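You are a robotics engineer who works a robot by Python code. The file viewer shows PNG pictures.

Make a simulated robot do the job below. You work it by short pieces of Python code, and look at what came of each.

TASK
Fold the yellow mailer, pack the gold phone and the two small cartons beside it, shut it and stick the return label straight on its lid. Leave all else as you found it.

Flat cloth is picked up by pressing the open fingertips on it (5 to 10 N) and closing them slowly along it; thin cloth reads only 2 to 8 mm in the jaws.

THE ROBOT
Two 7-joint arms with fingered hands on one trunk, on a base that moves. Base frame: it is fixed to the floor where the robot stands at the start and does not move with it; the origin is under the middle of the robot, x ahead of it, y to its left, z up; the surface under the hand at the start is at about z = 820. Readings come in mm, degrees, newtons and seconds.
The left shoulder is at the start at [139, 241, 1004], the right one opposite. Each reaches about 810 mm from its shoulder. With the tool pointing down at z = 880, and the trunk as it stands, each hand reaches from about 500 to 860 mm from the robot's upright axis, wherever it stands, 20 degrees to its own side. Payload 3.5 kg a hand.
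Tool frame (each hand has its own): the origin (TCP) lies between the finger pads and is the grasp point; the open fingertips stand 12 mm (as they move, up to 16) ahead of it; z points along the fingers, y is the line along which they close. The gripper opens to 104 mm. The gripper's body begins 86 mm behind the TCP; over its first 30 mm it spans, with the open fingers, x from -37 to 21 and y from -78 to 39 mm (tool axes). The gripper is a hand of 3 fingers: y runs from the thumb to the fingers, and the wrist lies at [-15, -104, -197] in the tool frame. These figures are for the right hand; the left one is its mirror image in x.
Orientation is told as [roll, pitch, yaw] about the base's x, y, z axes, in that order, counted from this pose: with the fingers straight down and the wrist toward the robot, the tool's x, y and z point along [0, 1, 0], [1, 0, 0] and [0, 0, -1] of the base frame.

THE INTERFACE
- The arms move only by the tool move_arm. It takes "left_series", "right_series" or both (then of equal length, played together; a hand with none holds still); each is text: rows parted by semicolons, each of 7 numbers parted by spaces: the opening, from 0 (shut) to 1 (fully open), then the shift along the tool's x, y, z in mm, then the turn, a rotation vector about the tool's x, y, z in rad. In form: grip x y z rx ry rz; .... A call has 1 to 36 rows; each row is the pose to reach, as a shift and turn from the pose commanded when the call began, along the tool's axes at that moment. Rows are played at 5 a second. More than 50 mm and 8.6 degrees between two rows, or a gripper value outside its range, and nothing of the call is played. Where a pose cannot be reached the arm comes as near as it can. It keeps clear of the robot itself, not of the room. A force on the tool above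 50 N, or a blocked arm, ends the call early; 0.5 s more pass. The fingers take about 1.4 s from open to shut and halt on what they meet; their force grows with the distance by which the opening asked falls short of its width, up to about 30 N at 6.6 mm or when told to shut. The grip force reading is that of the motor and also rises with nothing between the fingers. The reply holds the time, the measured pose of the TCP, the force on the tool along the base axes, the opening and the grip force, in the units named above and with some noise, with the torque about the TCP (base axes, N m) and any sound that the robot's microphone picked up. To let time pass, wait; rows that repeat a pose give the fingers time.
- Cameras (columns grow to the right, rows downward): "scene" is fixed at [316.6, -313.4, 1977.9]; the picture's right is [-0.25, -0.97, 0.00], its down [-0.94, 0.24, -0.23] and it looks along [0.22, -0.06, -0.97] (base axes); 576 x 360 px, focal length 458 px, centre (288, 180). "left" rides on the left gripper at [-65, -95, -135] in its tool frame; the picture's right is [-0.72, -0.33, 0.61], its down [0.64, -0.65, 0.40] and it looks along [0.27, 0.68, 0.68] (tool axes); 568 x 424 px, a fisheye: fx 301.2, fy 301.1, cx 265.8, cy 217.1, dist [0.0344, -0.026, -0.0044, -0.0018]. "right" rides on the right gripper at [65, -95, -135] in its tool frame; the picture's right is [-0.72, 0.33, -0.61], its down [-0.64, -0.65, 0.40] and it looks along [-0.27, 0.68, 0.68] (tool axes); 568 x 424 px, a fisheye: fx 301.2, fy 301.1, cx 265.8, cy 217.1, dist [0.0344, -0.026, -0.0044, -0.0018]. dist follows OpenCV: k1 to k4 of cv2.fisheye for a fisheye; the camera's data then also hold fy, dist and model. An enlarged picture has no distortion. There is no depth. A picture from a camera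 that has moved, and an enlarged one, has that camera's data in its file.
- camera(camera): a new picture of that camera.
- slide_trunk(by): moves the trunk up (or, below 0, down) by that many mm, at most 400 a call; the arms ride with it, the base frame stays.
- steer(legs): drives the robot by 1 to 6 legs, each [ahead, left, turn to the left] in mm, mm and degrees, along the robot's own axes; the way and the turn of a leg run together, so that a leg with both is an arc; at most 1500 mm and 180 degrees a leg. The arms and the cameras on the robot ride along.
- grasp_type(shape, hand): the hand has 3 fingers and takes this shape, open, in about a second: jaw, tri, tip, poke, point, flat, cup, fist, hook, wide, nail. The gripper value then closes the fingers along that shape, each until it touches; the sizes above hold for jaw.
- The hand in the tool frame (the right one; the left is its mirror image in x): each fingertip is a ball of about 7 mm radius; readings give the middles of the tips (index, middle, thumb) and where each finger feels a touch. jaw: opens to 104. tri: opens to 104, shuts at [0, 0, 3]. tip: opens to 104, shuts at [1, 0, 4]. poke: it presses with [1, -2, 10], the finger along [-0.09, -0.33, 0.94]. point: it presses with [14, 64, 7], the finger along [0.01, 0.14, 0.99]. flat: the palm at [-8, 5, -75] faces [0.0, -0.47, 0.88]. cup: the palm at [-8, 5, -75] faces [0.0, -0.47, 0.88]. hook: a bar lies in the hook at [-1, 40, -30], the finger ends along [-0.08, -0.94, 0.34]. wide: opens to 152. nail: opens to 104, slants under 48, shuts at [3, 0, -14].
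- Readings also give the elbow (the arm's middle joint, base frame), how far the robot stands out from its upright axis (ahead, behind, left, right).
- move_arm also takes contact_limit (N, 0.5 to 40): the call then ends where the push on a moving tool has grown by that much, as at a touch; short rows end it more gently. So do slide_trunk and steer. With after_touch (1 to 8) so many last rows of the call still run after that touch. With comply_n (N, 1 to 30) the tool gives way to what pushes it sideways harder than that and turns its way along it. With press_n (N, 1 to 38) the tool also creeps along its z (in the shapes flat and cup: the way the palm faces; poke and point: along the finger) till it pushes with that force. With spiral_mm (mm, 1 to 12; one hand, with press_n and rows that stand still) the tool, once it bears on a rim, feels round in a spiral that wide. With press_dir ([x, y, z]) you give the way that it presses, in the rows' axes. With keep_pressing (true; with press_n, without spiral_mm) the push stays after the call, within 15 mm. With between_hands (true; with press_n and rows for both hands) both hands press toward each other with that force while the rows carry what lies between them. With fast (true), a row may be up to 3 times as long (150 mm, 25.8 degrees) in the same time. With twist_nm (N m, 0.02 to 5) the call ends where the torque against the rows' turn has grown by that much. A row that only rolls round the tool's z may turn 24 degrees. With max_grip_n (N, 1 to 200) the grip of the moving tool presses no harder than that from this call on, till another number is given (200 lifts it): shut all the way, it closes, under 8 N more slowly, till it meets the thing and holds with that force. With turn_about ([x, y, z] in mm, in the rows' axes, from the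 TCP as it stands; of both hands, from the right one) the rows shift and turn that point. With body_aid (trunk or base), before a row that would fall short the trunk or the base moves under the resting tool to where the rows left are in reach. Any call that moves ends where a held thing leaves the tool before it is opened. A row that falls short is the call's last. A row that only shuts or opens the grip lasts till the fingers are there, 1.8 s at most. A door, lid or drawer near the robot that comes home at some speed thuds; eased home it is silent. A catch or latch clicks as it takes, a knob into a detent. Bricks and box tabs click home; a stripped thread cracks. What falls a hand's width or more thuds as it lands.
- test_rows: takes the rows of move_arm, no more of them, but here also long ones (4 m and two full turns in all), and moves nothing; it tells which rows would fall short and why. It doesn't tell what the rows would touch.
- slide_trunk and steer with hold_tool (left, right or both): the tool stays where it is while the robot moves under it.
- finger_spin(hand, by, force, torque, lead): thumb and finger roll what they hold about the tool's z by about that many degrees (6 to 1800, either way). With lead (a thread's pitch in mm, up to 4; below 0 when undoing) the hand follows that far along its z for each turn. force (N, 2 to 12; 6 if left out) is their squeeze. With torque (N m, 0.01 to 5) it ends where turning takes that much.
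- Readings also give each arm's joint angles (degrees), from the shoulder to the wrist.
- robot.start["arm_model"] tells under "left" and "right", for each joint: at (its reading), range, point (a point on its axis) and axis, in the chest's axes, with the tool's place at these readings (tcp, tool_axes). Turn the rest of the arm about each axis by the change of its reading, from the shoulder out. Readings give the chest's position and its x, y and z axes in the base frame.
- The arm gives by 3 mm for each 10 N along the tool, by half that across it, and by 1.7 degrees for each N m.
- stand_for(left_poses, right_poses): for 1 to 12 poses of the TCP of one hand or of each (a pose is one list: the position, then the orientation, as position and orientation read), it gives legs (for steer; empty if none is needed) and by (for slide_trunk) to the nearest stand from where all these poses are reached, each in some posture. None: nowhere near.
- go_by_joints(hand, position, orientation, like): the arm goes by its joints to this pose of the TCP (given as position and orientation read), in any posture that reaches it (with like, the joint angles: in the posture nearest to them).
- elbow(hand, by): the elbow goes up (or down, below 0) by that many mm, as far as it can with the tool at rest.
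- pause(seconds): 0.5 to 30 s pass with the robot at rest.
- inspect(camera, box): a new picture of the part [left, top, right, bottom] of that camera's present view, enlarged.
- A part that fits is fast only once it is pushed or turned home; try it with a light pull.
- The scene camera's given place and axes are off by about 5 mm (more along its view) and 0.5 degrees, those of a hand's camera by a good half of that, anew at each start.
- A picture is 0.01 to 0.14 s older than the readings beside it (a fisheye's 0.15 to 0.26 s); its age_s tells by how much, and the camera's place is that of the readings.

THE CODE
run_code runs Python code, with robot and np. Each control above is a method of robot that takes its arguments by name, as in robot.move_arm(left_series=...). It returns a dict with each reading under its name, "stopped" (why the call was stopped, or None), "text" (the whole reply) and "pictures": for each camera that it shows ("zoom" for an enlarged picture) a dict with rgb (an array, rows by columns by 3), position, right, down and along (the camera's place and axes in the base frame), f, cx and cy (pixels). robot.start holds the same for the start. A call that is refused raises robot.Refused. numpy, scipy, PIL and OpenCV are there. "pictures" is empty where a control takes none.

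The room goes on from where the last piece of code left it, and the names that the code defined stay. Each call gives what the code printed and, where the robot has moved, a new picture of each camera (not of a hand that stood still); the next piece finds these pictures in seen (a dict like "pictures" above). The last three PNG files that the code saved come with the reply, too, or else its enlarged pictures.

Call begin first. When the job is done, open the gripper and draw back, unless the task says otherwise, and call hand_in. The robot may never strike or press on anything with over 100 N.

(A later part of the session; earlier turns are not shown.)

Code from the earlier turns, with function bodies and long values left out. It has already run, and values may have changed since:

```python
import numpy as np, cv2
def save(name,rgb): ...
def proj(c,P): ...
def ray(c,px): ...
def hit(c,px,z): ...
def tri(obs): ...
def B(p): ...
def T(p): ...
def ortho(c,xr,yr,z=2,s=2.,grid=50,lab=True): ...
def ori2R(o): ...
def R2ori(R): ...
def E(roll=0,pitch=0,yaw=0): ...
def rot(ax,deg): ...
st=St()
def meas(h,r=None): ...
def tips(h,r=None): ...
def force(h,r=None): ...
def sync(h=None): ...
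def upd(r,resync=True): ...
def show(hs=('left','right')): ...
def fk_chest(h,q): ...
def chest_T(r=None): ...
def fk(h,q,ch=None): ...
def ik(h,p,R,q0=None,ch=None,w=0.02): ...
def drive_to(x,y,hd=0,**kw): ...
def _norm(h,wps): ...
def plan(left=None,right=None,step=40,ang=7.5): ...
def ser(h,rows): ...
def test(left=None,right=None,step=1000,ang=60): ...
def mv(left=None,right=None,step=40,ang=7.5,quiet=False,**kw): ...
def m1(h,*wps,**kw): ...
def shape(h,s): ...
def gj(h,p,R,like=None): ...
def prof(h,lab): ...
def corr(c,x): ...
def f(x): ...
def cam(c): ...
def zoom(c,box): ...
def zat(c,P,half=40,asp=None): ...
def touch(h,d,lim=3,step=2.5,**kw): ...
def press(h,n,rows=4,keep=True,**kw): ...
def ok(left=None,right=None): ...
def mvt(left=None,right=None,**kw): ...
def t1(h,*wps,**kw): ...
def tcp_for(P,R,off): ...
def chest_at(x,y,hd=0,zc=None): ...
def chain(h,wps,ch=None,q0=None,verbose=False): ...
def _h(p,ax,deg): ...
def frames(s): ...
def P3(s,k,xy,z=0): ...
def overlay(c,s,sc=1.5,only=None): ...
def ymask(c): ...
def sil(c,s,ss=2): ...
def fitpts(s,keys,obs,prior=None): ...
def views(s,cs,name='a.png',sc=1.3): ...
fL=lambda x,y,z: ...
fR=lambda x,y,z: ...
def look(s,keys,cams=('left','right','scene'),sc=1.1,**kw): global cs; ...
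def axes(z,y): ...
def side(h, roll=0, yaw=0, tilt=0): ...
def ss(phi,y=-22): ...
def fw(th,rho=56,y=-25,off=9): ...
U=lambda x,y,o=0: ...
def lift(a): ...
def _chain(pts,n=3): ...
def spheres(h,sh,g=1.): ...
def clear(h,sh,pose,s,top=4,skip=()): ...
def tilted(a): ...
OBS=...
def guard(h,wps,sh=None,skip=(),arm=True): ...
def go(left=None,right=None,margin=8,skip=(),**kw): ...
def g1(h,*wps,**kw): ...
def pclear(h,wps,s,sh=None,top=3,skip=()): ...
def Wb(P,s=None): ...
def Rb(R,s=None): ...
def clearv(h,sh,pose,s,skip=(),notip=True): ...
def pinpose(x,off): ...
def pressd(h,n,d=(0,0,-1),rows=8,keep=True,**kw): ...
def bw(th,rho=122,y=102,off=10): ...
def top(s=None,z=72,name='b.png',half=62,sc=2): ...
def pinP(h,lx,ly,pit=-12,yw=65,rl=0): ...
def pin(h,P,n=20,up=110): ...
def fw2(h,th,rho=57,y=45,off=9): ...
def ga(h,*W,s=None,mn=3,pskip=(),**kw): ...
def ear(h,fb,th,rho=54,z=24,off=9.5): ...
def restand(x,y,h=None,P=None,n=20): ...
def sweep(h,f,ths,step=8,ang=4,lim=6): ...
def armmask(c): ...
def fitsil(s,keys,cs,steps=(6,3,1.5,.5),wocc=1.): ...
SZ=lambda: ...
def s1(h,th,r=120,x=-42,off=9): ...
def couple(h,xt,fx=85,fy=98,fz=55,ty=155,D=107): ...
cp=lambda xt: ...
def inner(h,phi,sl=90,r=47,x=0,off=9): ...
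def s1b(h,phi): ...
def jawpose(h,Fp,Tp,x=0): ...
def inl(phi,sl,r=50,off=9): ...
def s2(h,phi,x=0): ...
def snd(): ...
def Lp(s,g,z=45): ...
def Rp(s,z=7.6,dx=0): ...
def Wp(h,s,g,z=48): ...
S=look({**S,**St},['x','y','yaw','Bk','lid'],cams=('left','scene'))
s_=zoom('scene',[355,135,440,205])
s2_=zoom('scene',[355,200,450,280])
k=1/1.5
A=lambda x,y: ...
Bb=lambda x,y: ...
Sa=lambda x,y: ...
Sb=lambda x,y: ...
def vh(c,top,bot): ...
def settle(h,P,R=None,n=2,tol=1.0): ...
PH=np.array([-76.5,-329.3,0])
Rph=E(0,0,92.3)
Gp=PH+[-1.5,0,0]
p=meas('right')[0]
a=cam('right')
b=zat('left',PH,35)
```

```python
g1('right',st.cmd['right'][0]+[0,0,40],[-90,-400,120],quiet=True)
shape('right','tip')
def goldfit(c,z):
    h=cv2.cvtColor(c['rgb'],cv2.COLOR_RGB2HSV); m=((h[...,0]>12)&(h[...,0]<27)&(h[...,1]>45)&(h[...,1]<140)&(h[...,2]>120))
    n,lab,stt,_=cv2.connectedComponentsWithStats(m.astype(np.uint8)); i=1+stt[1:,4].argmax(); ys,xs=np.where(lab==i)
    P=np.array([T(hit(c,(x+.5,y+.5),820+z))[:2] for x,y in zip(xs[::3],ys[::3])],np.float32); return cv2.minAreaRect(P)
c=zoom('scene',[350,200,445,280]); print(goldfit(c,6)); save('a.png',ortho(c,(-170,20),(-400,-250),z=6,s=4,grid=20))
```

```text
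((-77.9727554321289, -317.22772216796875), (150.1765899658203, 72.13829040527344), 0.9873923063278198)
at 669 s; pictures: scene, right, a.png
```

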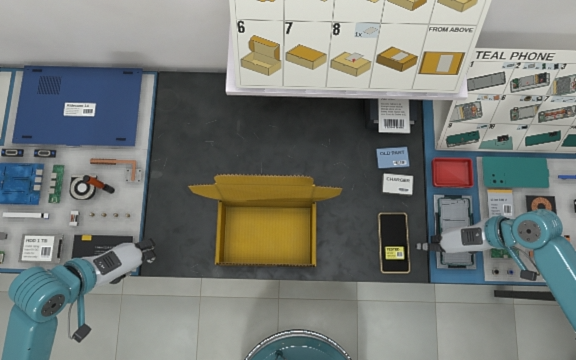

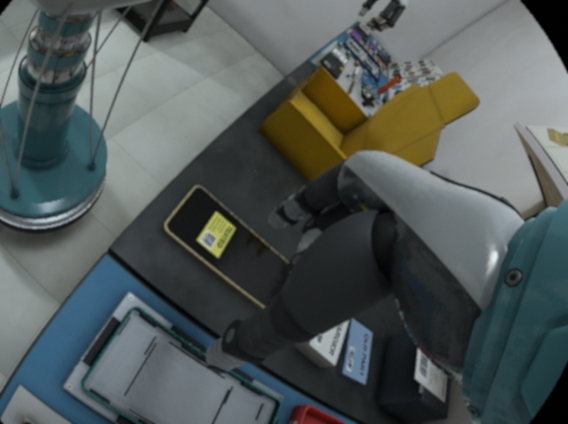

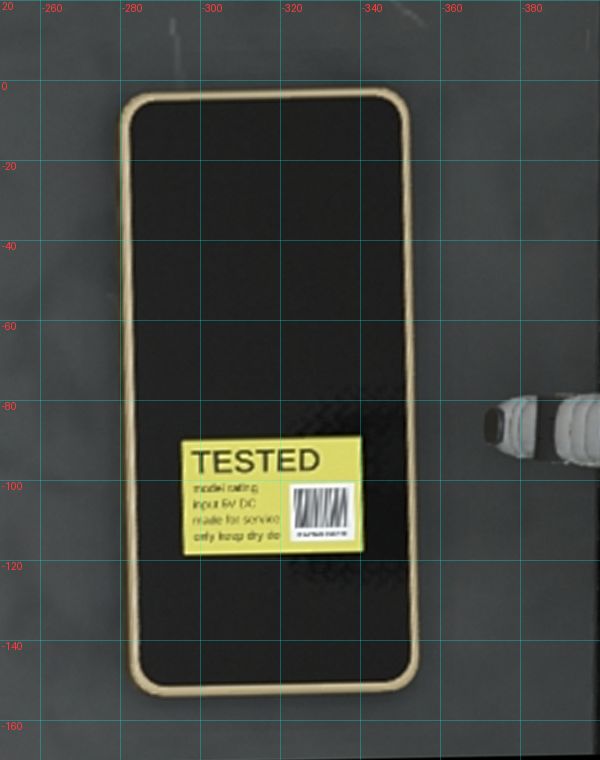

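```python
PH=np.array([-78,-317.2,0]); Rph=E(0,0,91); Gp=PH.copy()
g1('right',(Gp+[0,0,70],Rph,0.80),Gp+[0,0,25],quiet=True)
print(settle('right',Gp+[0,0,15])); print(tips('right').round(1),st.last['right_fingertips'])
m1('right',*[None]*8,press_n=8); print(tips('right').round(1))
m1('right',(None,None,0.62),(None,None,0.),None,None,press_n=7,max_grip_n=12); print(tips('right').round(1))
a=cam('right'); b=zat('left',PH,25); views(None,[a,b],sc=1.4)
```

```text
[-0.7  0.  -0.3]
[[ -80.2 -269.4   11.7]
 [ -69.3 -321.3   61.5]
 [ -77.8 -366.6   12.1]] [[0.5, 47.8, 3.2], [-9.2, -4.2, -46.8], [0.3, -49.5, 2.4]]
right p [ -78.3 -316.5    9.4] ori [ 0.1 -0.1 91.1] F [-1.5 -0.9  7.6] open 82.1 gf 0.1 tip q [  90   46 -104   79  127  -53  -77] elb [-295. -540.  312.]
  >> None ['right_touch: [[3.7, 54.1, 9.5], -, [3.6, -54.7, 9.9]]']
[[ -79.4 -267.5    5.6]
 [ -68.9 -320.6   56.2]
 [ -77.7 -366.7    6. ]]
right p [ -77.7 -318.5   10.2] ori [ 0.  -0.1 91.3] F [-0.1 -0.9  6.6] open 71.4 gf 10.9 tip q [  90   46 -104   79  127  -54  -77] elb [-295. -540.  312.]
  >> None ['right_touch: [[3.6, 47.0, 11.2], -, [3.3, -46.1, 9.9]]']
[[ -78.8 -274.2    6. ]
 [ -68.4 -322.6   57. ]
 [ -76.8 -360.9    7.2]]
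at 675 s; pictures: scene, right, a.png
```

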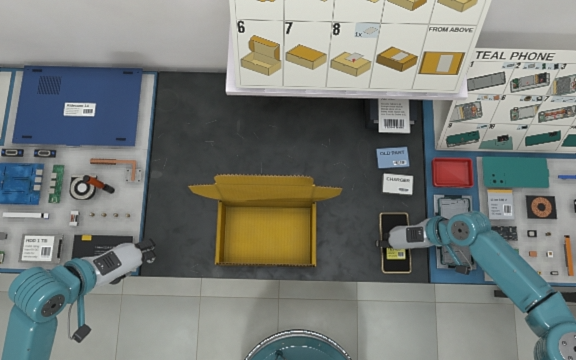

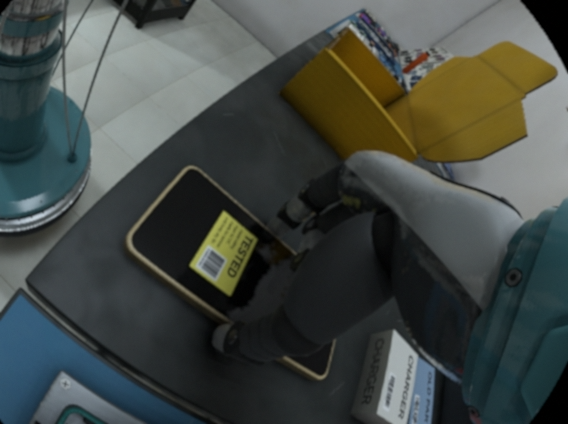

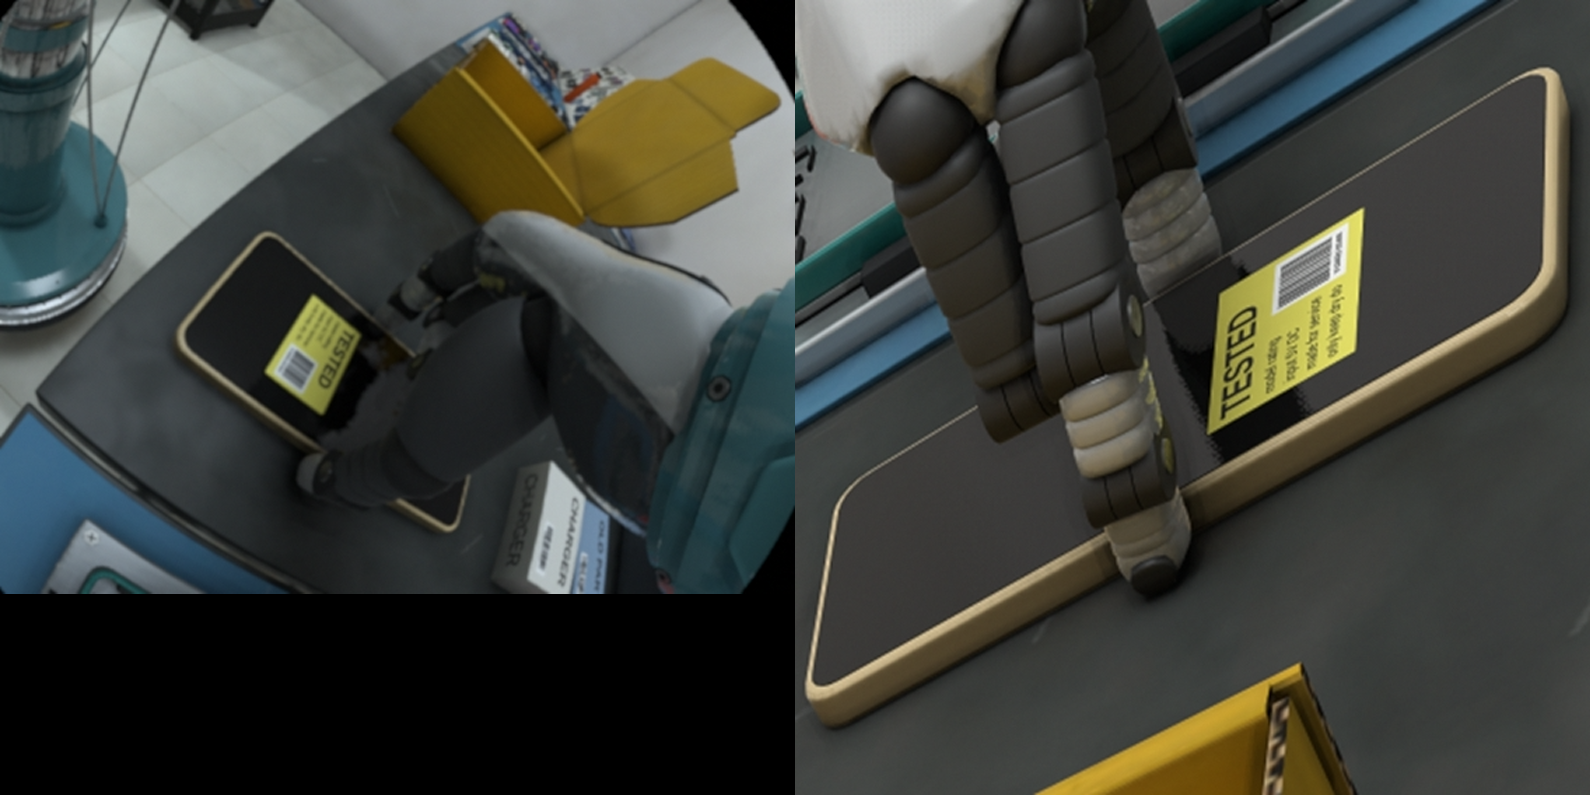

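```python
p=meas('right')[0]; m1('right',p+[0,0,8],None,None,step=2); print(st.last.get('right_mean force'),st.last['right_fingertips'])
if st.ok:
    st.last=robot.pause(seconds=2); show('right'); print(st.last['right_fingertips'])
a=cam('right'); b=zat('left',PH,25); views(None,[a,b],sc=1.4)
```

```text
right p [ -78.4 -316.7   17. ] ori [ 0.1 -0.1 91.3] F [-0.5 -0.4 -1.8] open 66.9 gf 12.0 tip q [  90   46 -104   80  127  -54  -76] elb [-292. -542.  314.]
  >> None ['right_touch: [[-1.2, 38.1, 3.8], -, [0.2, -33.5, 3.0]]']
[-0.18, 0.34, -1.85] [[0.4, 42.8, 4.2], [-8.2, -3.1, -58.6], [0.7, -39.5, 2.4]]
right p [ -78.3 -316.4   16.9] ori [ 0.1 -0.1 91.3] F [ 0.1 -0.5 -1.2] open 66.9 gf 12.0 tip q [  90   46 -104   80  127  -54  -76] elb [-291. -544.  314.]
  >> None ['right_touch: [[-0.2, 38.7, 4.5], -, [-0.2, -33.8, 3.0]]']
[[0.4, 42.8, 4.2], [-8.2, -3.1, -58.6], [0.7, -39.5, 2.4]]
at 679 s; pictures: scene, right, a.png
```

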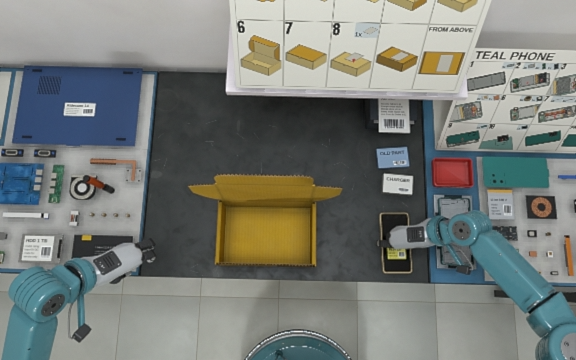

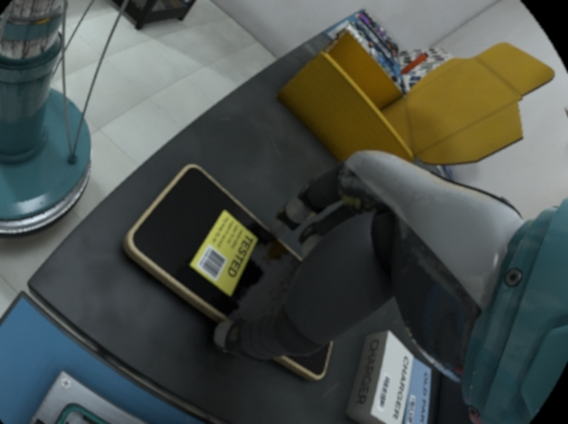

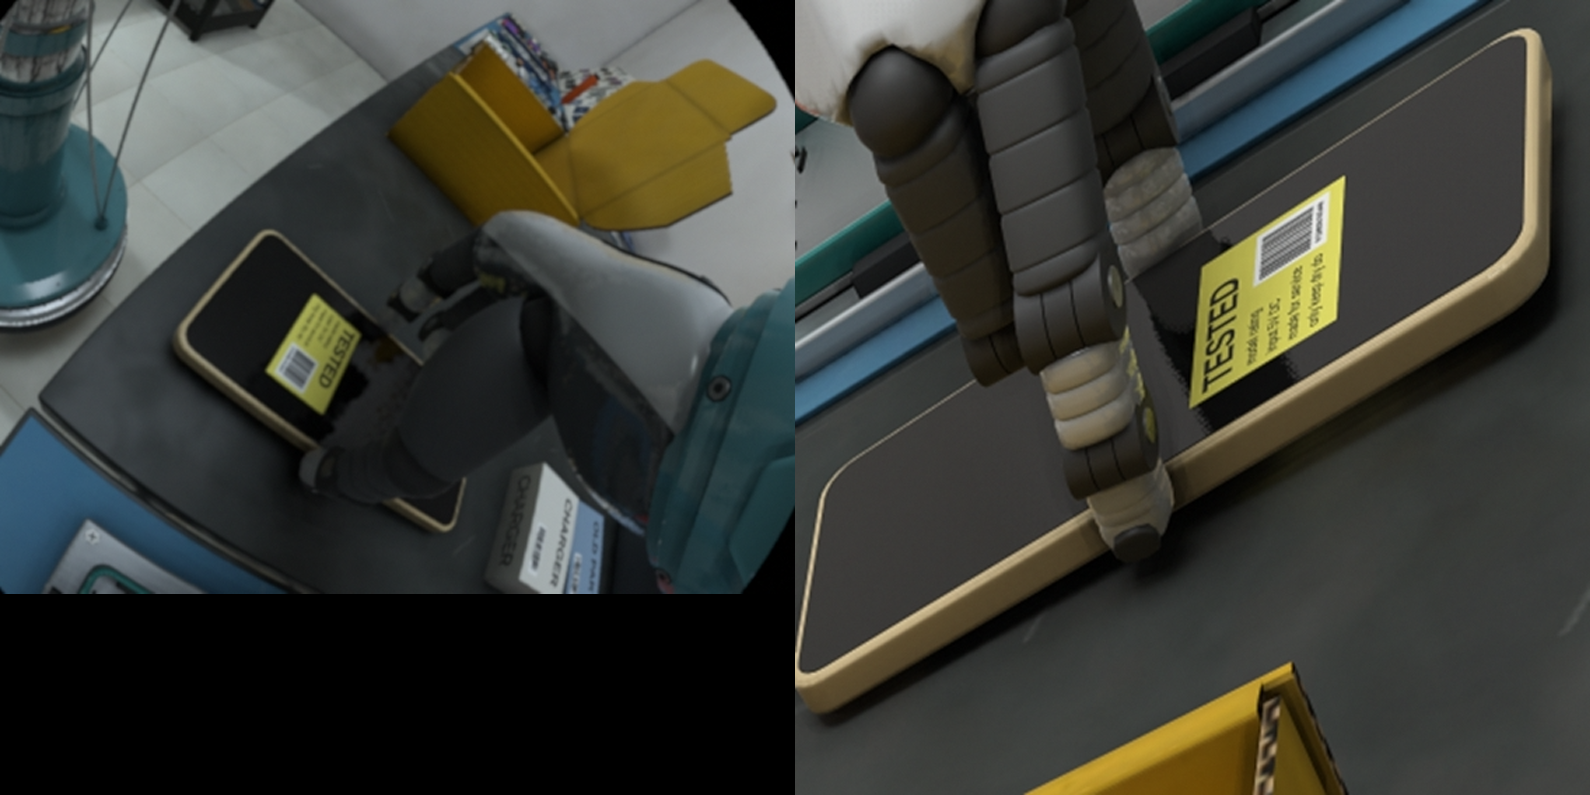

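```python
R0_=E(0,0,0.2)
W=[[-78,-317,24],([-75,-270,24],E(0,0,70)),([-72,-218,24],E(0,0,20)),([-72,-218,24],R0_)]
W2=[[-72,-218,102],Wb([-5,0,102])]
print(ok(right=W+W2+[Wb([12,0,40]),Wb([12,0,13])]))
t1('right',*W,None,step=8,ang=3); print(st.last['right_fingertips'],st.last.get('right_mean force'))
a=cam('right'); b=zat('left',meas('right')[0],45); views(None,[a,b],sc=1.4)
```

```text
True
right p [ -72.6 -217.9   24. ] ori [-0.2  0.2 -0.1] F [ 0.5 -0.6 -1.8] open 66.9 gf 12.1 tip q [  90   33 -106  110   37  -70   92] elb [-255. -486.  307.]
  >> None ['right_touch: [[-0.4, 37.8, 4.1], -, [-0.1, -34.5, 3.1]]']
[[0.4, 42.8, 4.2], [-8.2, -3.1, -58.6], [0.7, -39.5, 2.4]] None
at 686 s; pictures: scene, right, a.png
```

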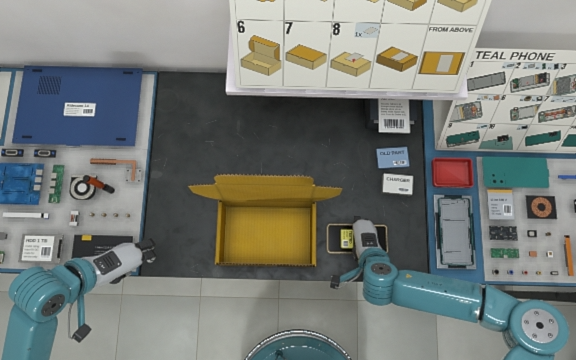

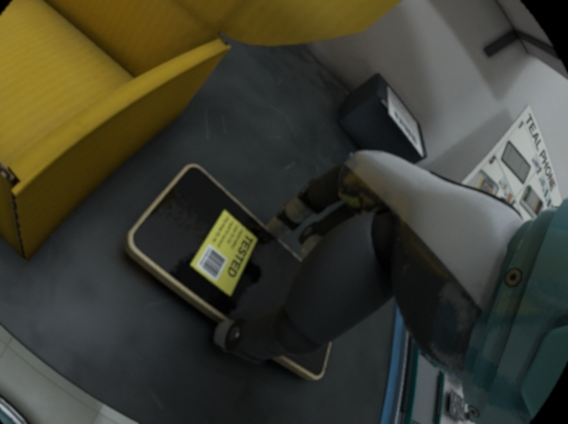

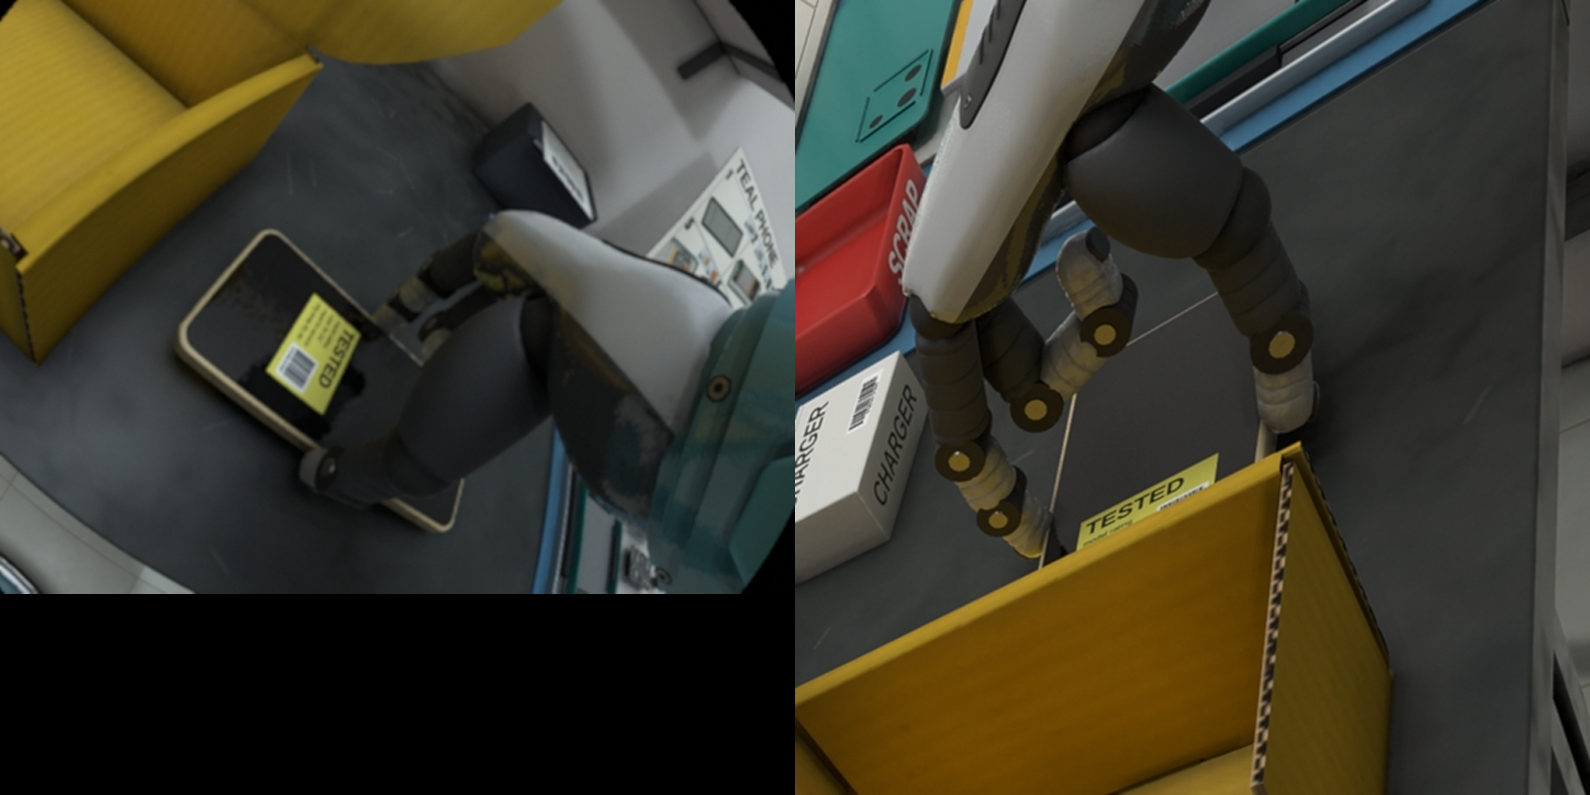

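```python
t1('right',[-72,-218,102],Wb([-3,1,102]),Wb([10,1,60]),Wb([12,1,22]),None,step=9,ang=3); print(st.last['right_fingertips'])
a=cam('right'); b=cam('left'); c=zat('scene',Wb([0,0,40]),45); views(None,[a,b,c],sc=1.1)
```

```text
right p [-52.5   4.5  20.4] ori [-0.2  0.2 -0.1] F [-0.4  0.5 -1.8] open 67.0 gf 12.3 tip q [ 81  -8 -94  70  37 -78  86] elb [-234. -275.  264.]
  >> None ['right_touch: [[-0.2, 38.4, 3.8], -, [0.7, -34.5, 3.4]]']
[[0.4, 42.8, 4.2], [-8.2, -3.1, -58.6], [-0.6, -40.1, 3.0]]
at 695 s; pictures: scene, right, a.png
```

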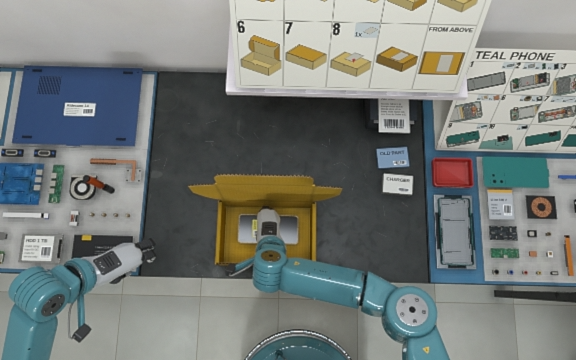

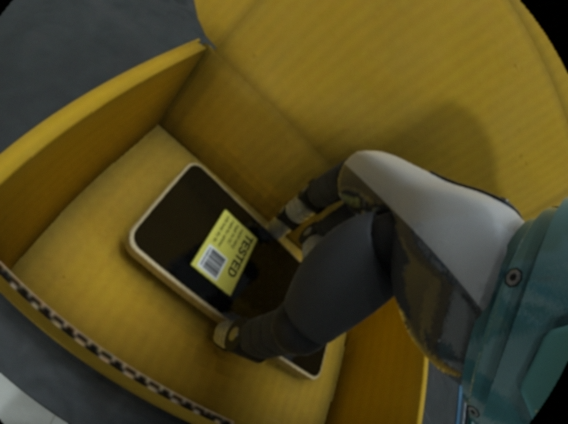

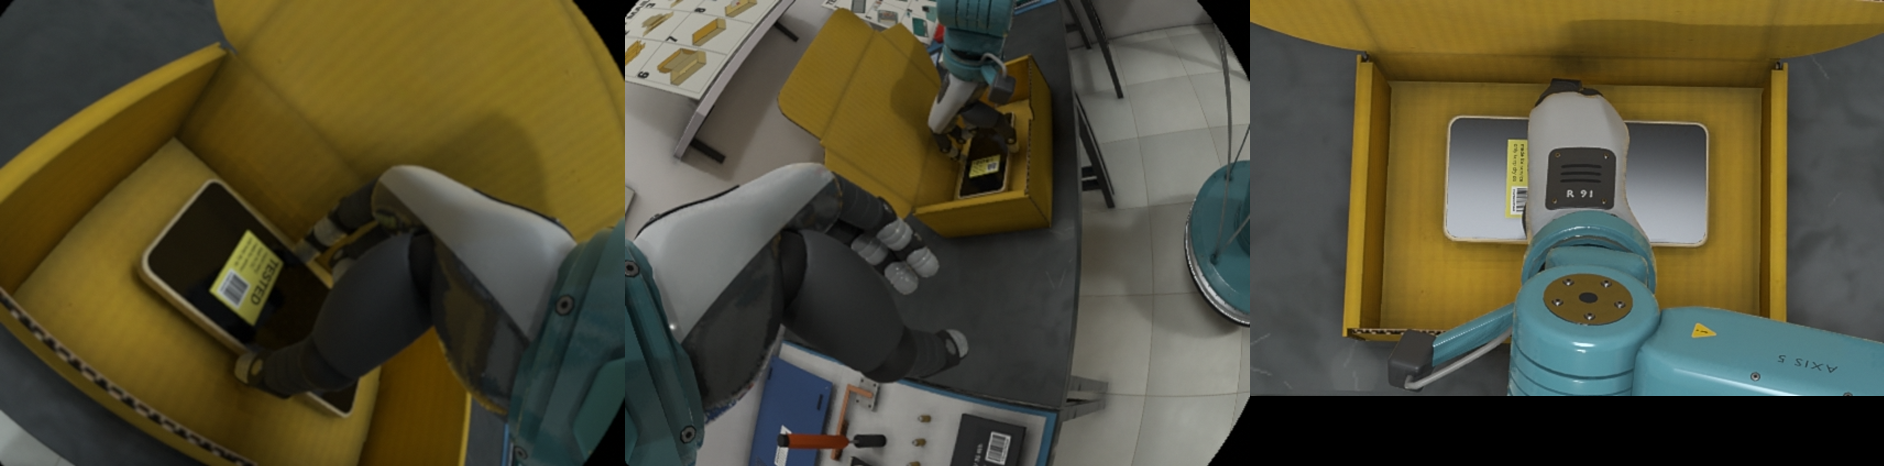

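```python
touch('right',[0,0,-12],lim=3,step=1.5)
m1('right',(None,None,0.74),None,None,quiet=True); print(snd(),st.last['right_opening'])
p=meas('right')[0]; g1('right',p+[0,0,25],p+[-15,0,110],step=15,quiet=True)
shape('right','jaw')
m1('right',(None,None,0.),None,quiet=True,max_grip_n=5)
g1('right',(Wb([-42,0,100]),E(0,0,0.2)),Wb([-42,0,30]),quiet=True)
print(settle('right',Wb([-42,0,17.5])),force('right'))
m1('right',Wb([-17,0,17.5]),None,step=2.5,contact_limit=4); print(tips('right').round(1))
g1('right',st.cmd['right'][0]+[-8,0,0],Wb([-30,0,110]),([-90,-220,170],E(0,0,30)),quiet=True)
c=zat('scene',Wb([0,0,40]),45); save('a.png',overlay(c,S,2))
```

```text
right p [-52.7   4.   15.5] ori [-0.2  0.2  0.1] F [-0.4 -0.1  1.4] open 67.0 gf 11.4 tip q [ 78  -8 -91  70  33 -78  84] elb [-238. -276.  249.]
  >> stopped in row 7 (right hand): the force on the tool changed by as much as was asked; the commanded pose now lies on the row's line, as far along as the tool got ['right_touch: [[-0.3, 37.6, 3.7], -, [1.2, -33.8, 2.6]]', "stopped in row 7 (right hand): the force on the tool changed by as much as was asked; the commanded pose now lies on the row's line, as far along as the tool got"]
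[] 76.4
[1.7 0.9 2.2] [-0.17472453 -0.87719515 18.7       ]
right p [-103.8    3.    21.7] ori [ 0.4 -1.7  0. ] F [-1.9  0.2  2.8] open 20.5 gf 4.9 jaw q [ 77  -4 -94  85  30 -87  93] elb [-237. -292.  243.]
  >> stopped in row 3 (right hand): the force on the tool changed by as much as was asked; the commanded pose now lies on the row's line, as far along as the tool got ['right_touch: [[4.7, 49.2, 11.4], -, -]', "stopped in row 3 (right hand): the force on the tool changed by as much as was asked; the commanded pose now lies on the row's line, as far along as the tool got"]
[[ -53.8    8.1   18. ]
 [-100.4   -8.    17.1]
 [-103.9    3.6   19.2]]
at 717 s; pictures: scene, right, a.png
```

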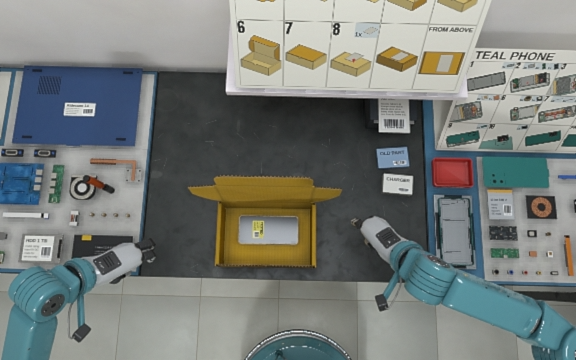

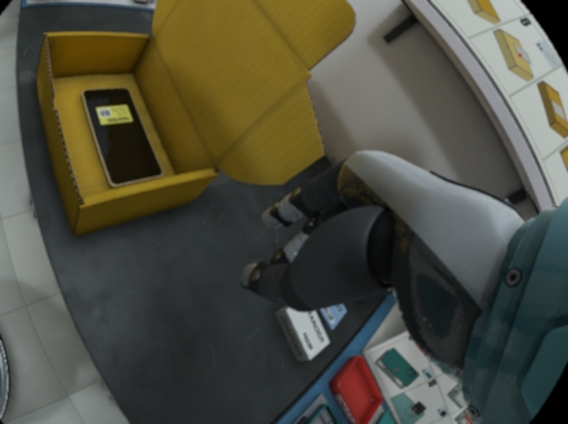

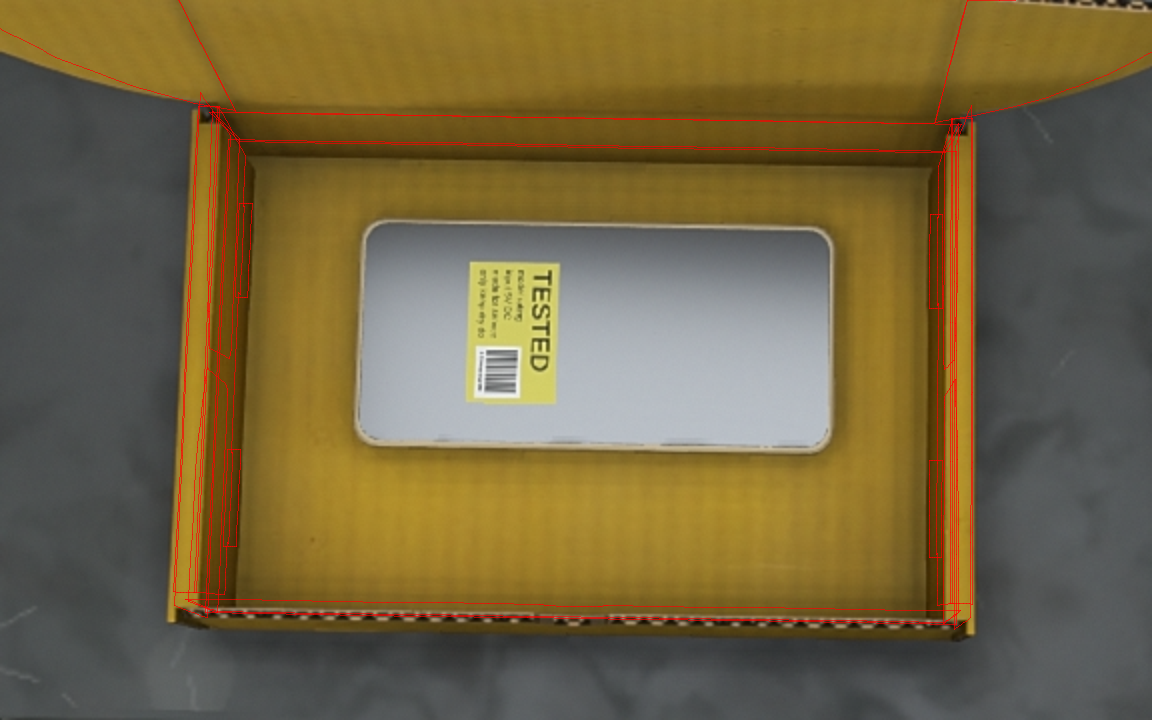

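```python
k=.5
def boxfit(c,pts,k):
    keys=[('SL',(-76,188.5),-1.5),('SL',(76,188.5),-1.5),('SR',(76,-188.5),-1.5),('SR',(-76,-188.5),-1.5)]
    return fitpts(S,['x','y','yaw'],[(c,a,b,(u[0]*k,u[1]*k)) for (a,b,_),u in zip(keys,pts)])
S=boxfit(c,[(171,620),(196,110),(970,122),(971,633)],k); print(S)
def Lc(P): return rot('z',-S['yaw'])@(np.array(P)-[S['x'],S['y'],0])
print([Lc(T(hit(c,(x*k,y*k),831))).round(1) for x,y in [(600,224),(600,448),(358,335),(833,340),(600,160)]])
shape('right','jaw'); m1('right',(None,None,0.),None,None,quiet=True,max_grip_n=15); print(st.last['right_fingertips'])
```

```text
res [ 0.6  1.2  0.8 -0.9 -0.4 -0.8 -0.9  0.5]
{'x': -70.2, 'y': 2.0, 'yaw': 0.2, 'F': 90.0, 'Bk': 93.0, 'FL': 90.0, 'FR': 90.0, 'BL': 90.0, 'BR': 90.0, 'SL': 90.0, 'SR': 90.0, 'IL': 180.0, 'IR': 180.0, 'lid': -6.2, 'WL': -8.2, 'WR': -8.0}
[array([52.5, -3.7, 11. ]), array([-17.9,  -5.3,  11. ]), array([16.2, 71.3, 11. ]), array([ 17. , -77.6,  11. ]), array([73. , -3.2, 11. ])]
[[6.1, 44.6, 3.7], [-11.0, 3.8, 3.6], [0.6, -3.6, 3.2]]
at 726 s; pictures: scene, right
```

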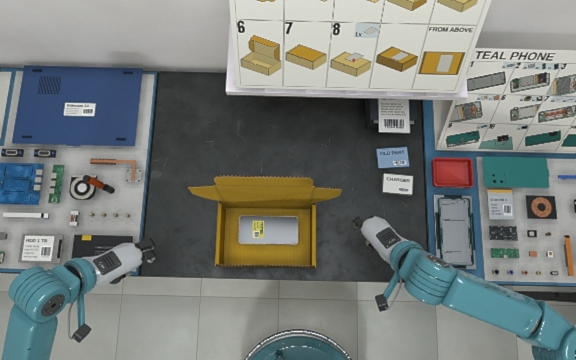

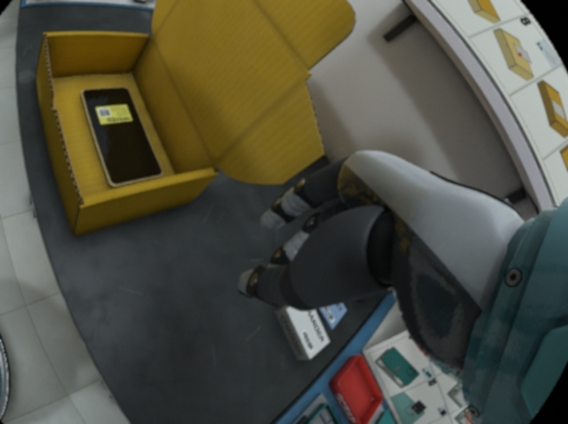

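```python
m1('right',(None,None,0.5),(None,None,1.),None,None,None,quiet=True,max_grip_n=200); print(st.last['right_fingertips'],st.last['right_opening'])
m1('right',(None,None,0.5),None,None,quiet=True); print(st.last['right_fingertips'],st.last['right_opening'])
m1('right',(None,None,0.04),None,None,quiet=True); print(st.last['right_fingertips'],st.last['right_opening'])
```

```text
[[6.2, 58.2, 2.9], [-10.7, 58.6, 3.8], [0.0, -59.7, 1.9]] 101.5
[[7.3, 33.6, 3.8], [-10.6, 34.0, 3.6], [-0.4, -34.6, 2.6]] 52.5
[[6.2, 8.9, 4.4], [-10.5, 8.6, 4.2], [0.7, -10.4, 3.1]] 5.5
at 733 s; pictures: scene, right
```

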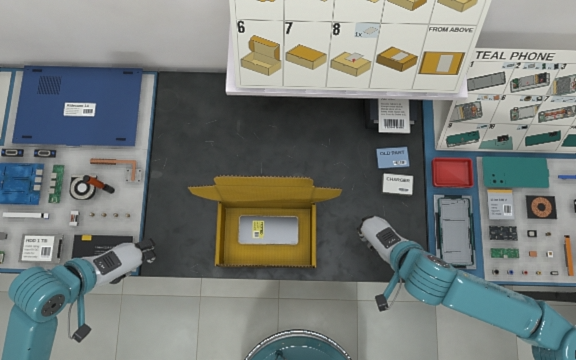

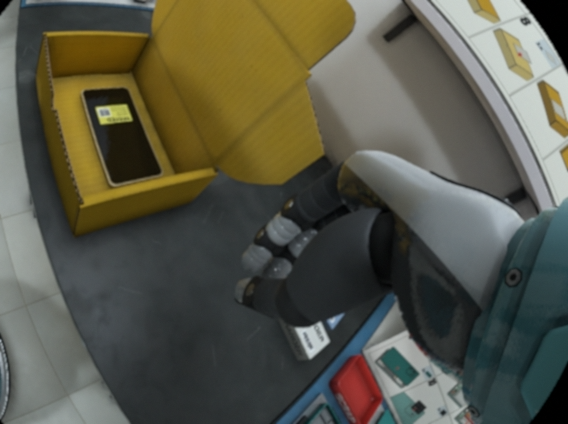

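```python
Rn=Rb(E(0,12,0))
ga('right',(Wb([-38,-1,120]),Rn),Wb([-38,-1,32]),quiet=True,mn=-1)
print(settle('right',Wb([-38,-1,24])))
touch('right',[0,0,-8],lim=2,step=1.5); z=meas('right')[0][2]
m1('right',st.cmd['right'][0]+[0,0,1.5],None,quiet=True); print(tips('right').round(1),force('right'))
m1('right',st.cmd['right'][0]+[22,0,0],None,step=2,contact_limit=4); print(tips('right').round(1))
g1('right',st.cmd['right'][0]+[-6,0,0],Wb([-25,0,115]),([-90,-220,170],E(0,0,30)),quiet=True)
c=zat('scene',Wb([0,0,40]),45); save('a.png',overlay(c,S,2))
```

```text
[ 0.4 -0.8 -1.7]
right p [-107.9    0.4   21.3] ori [-0.1 12.5  0.3] F [-0.4  0.3 -0.2] open 5.4 gf 0.0 jaw q [ 82  -6 -93  76  50 -82  85] elb [-233. -284.  270.]
  >> stopped in row 4 (right hand): the force on the tool changed by as much as was asked; the commanded pose now lies on the row's line, as far along as the tool got ['right_touch: [-, [-11.6, 20.6, 3.5], -]', "stopped in row 4 (right hand): the force on the tool changed by as much as was asked; the commanded pose now lies on the row's line, as far along as the tool got"]
[[ -99.7    6.8   15.6]
 [ -98.2   -9.7   15.8]
 [-118.3    1.3   21. ]] [-0.51775949  0.37672949 -0.3       ]
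right p [-86.    1.7  24.8] ori [-0.1 12.5  0.2] F [-2.4 -0.2  3.2] open 3.8 gf 0.1 jaw q [ 83  -7 -92  69  51 -80  80] elb [-232. -280.  272.]
  >> None ['right_touch: [[5.4, 14.7, 8.9], [-10.6, 15.4, 7.7], -]']
[[-78.2   7.9  18.6]
 [-78.  -10.2  18.6]
 [-96.8   2.4  24. ]]
at 745 s; pictures: scene, a.png
```

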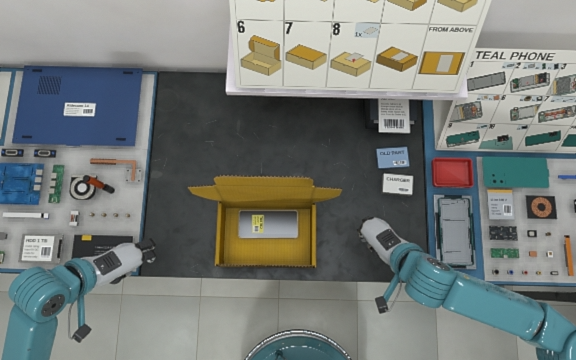

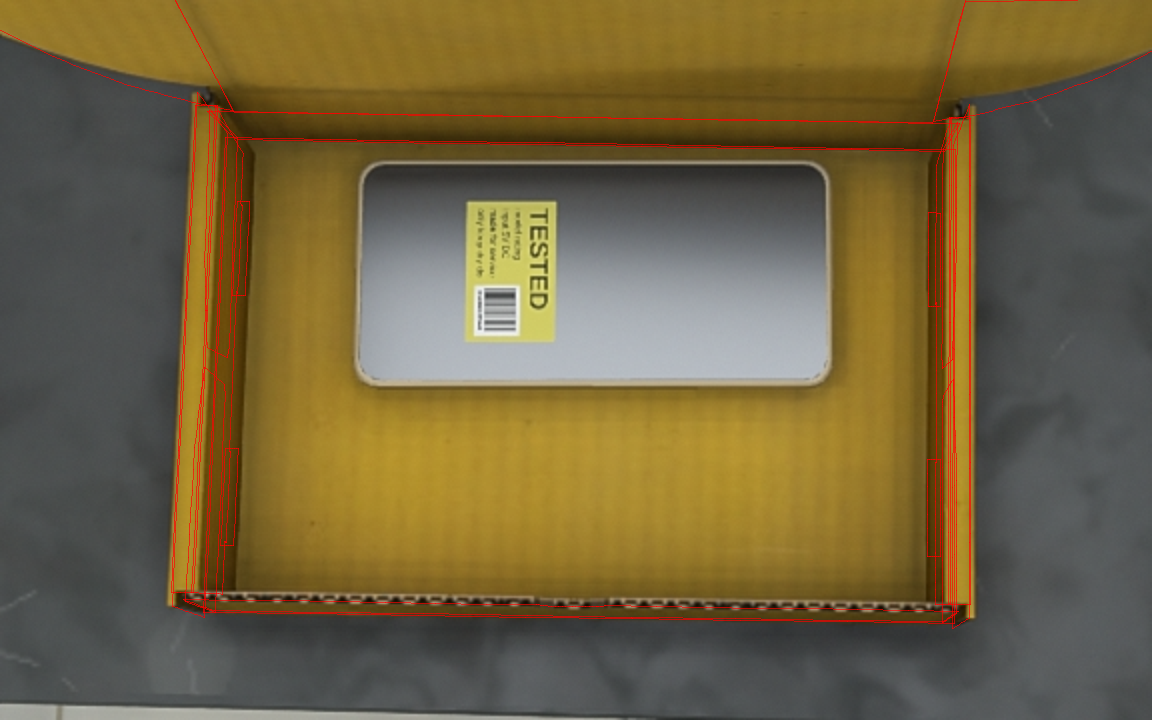

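```python
S=boxfit(c,[(171,604),(196,94),(970,106),(971,616)],.5); print(S['x'],S['y'],S['yaw'])
drive_to(-530,-170)
shape('right','tip')
show()
g1('right',([0,-330,150],E(0,0,45),1.),quiet=True)
a=cam('right'); s_=zoom('scene',[350,30,520,190]); views(None,[a,s_],sc=1.6)
```

```text
res [ 0.6  1.1  0.7 -1.  -0.4 -1.  -0.9  0.8]
-70.1 2.0 0.2
robot at [-529. -172.    0.] -0.4 None
left p [-90.1 189.9 201.7] ori [  0.1  -0.2 -50. ] F [ 0.4  0.6 -0.6] open 37.0 gf 0.0 jaw q [ 31  67   2 111  94 -87 -24] elb [-380.  345.  259.]
right p [ -28.6 -290.6  169.1] ori [ 0.2  0.1 30.1] F [-0.7  0.   0.2] open 97.1 gf 0.1 tip q [ 92  46 -80 118  64 -70  45] elb [-224. -610.  332.]
at 749 s; pictures: scene, right, left, a.png
```

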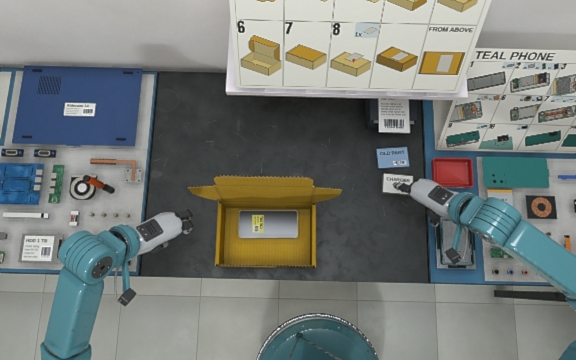

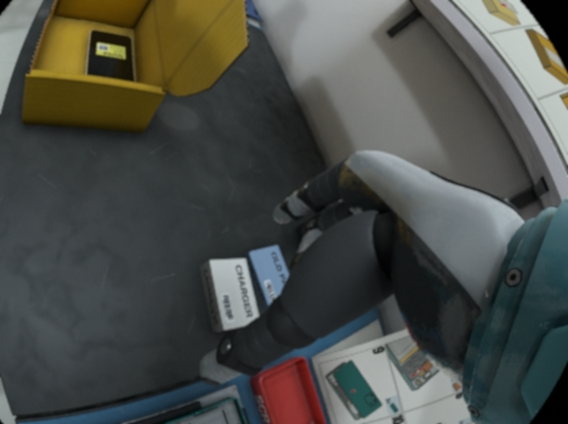

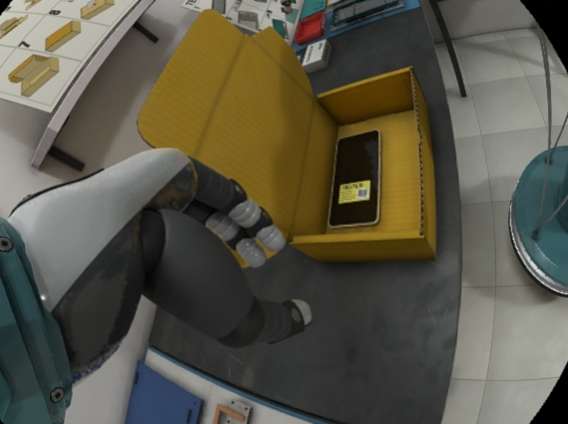

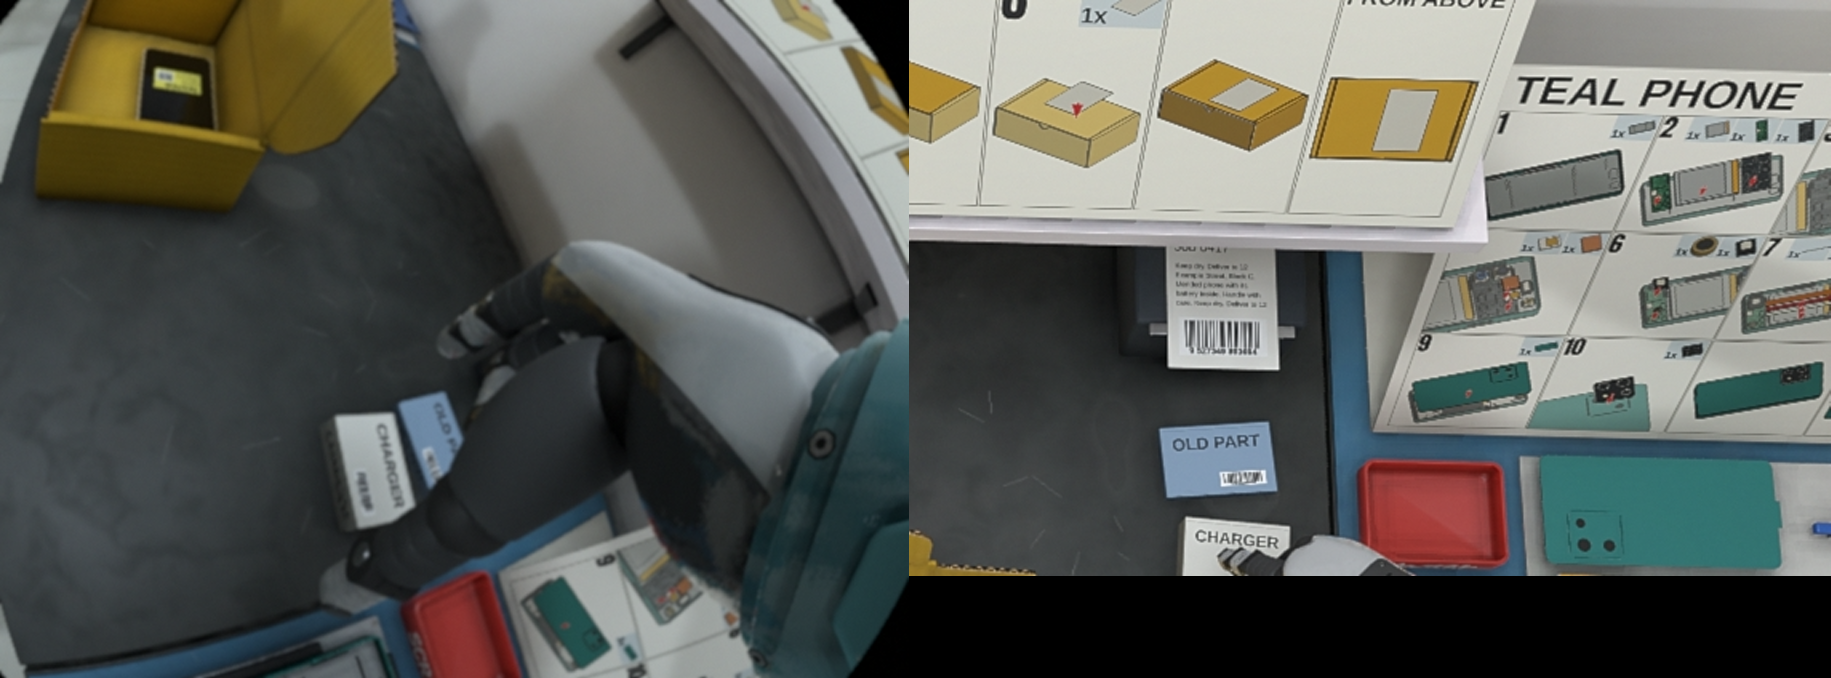

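```python
print([Lc(T(hit(c,(x*.5,y*.5),831))).round(1) for x,y in [(600,162),(600,382),(358,275),(831,275)]])
P,e=tri([(a,(499/1.6,561/1.6)),(s_,((1373-909)/1.6,431/1.6))]); print(T(P),e)
OBS['board']=([172,-900,0],[350,-425,70]); OBS['board2']=([205,-900,0],[350,-425,140]); OBS['board3']=([240,-900,0],[350,-425,330])
g1('left',[-170,200,210],quiet=True)
CH=np.array([68.3,-326.0,0]); Rch=E(0,0,90-4.4)
g1('right',(CH+[0,0,90],Rch,0.85),CH+[0,0,50],quiet=True,skip=('cartons',))
print(settle('right',CH+[0,0,16])); print(tips('right').round(1))
a=cam('right'); b=zat('left',CH,25); views(None,[a,b],sc=1.3)
```

```text
[array([67.1, -3.3, 11. ]), array([-2.4, -5. , 11. ]), array([29.9, 71.8, 11. ]), array([ 32.3, -76.9,  11. ])]
[ 162.61971518 -425.13252844   18.28166139] [np.float64(7.066712746641011), np.float64(7.066712746641154)]
[ 0.5 -0.1 -0.6]
[[  72.9 -275.2   11.1]
 [  77.7 -331.    61.6]
 [  64.7 -378.1   12.2]]
at 754 s; pictures: scene, right, left, a.png
```

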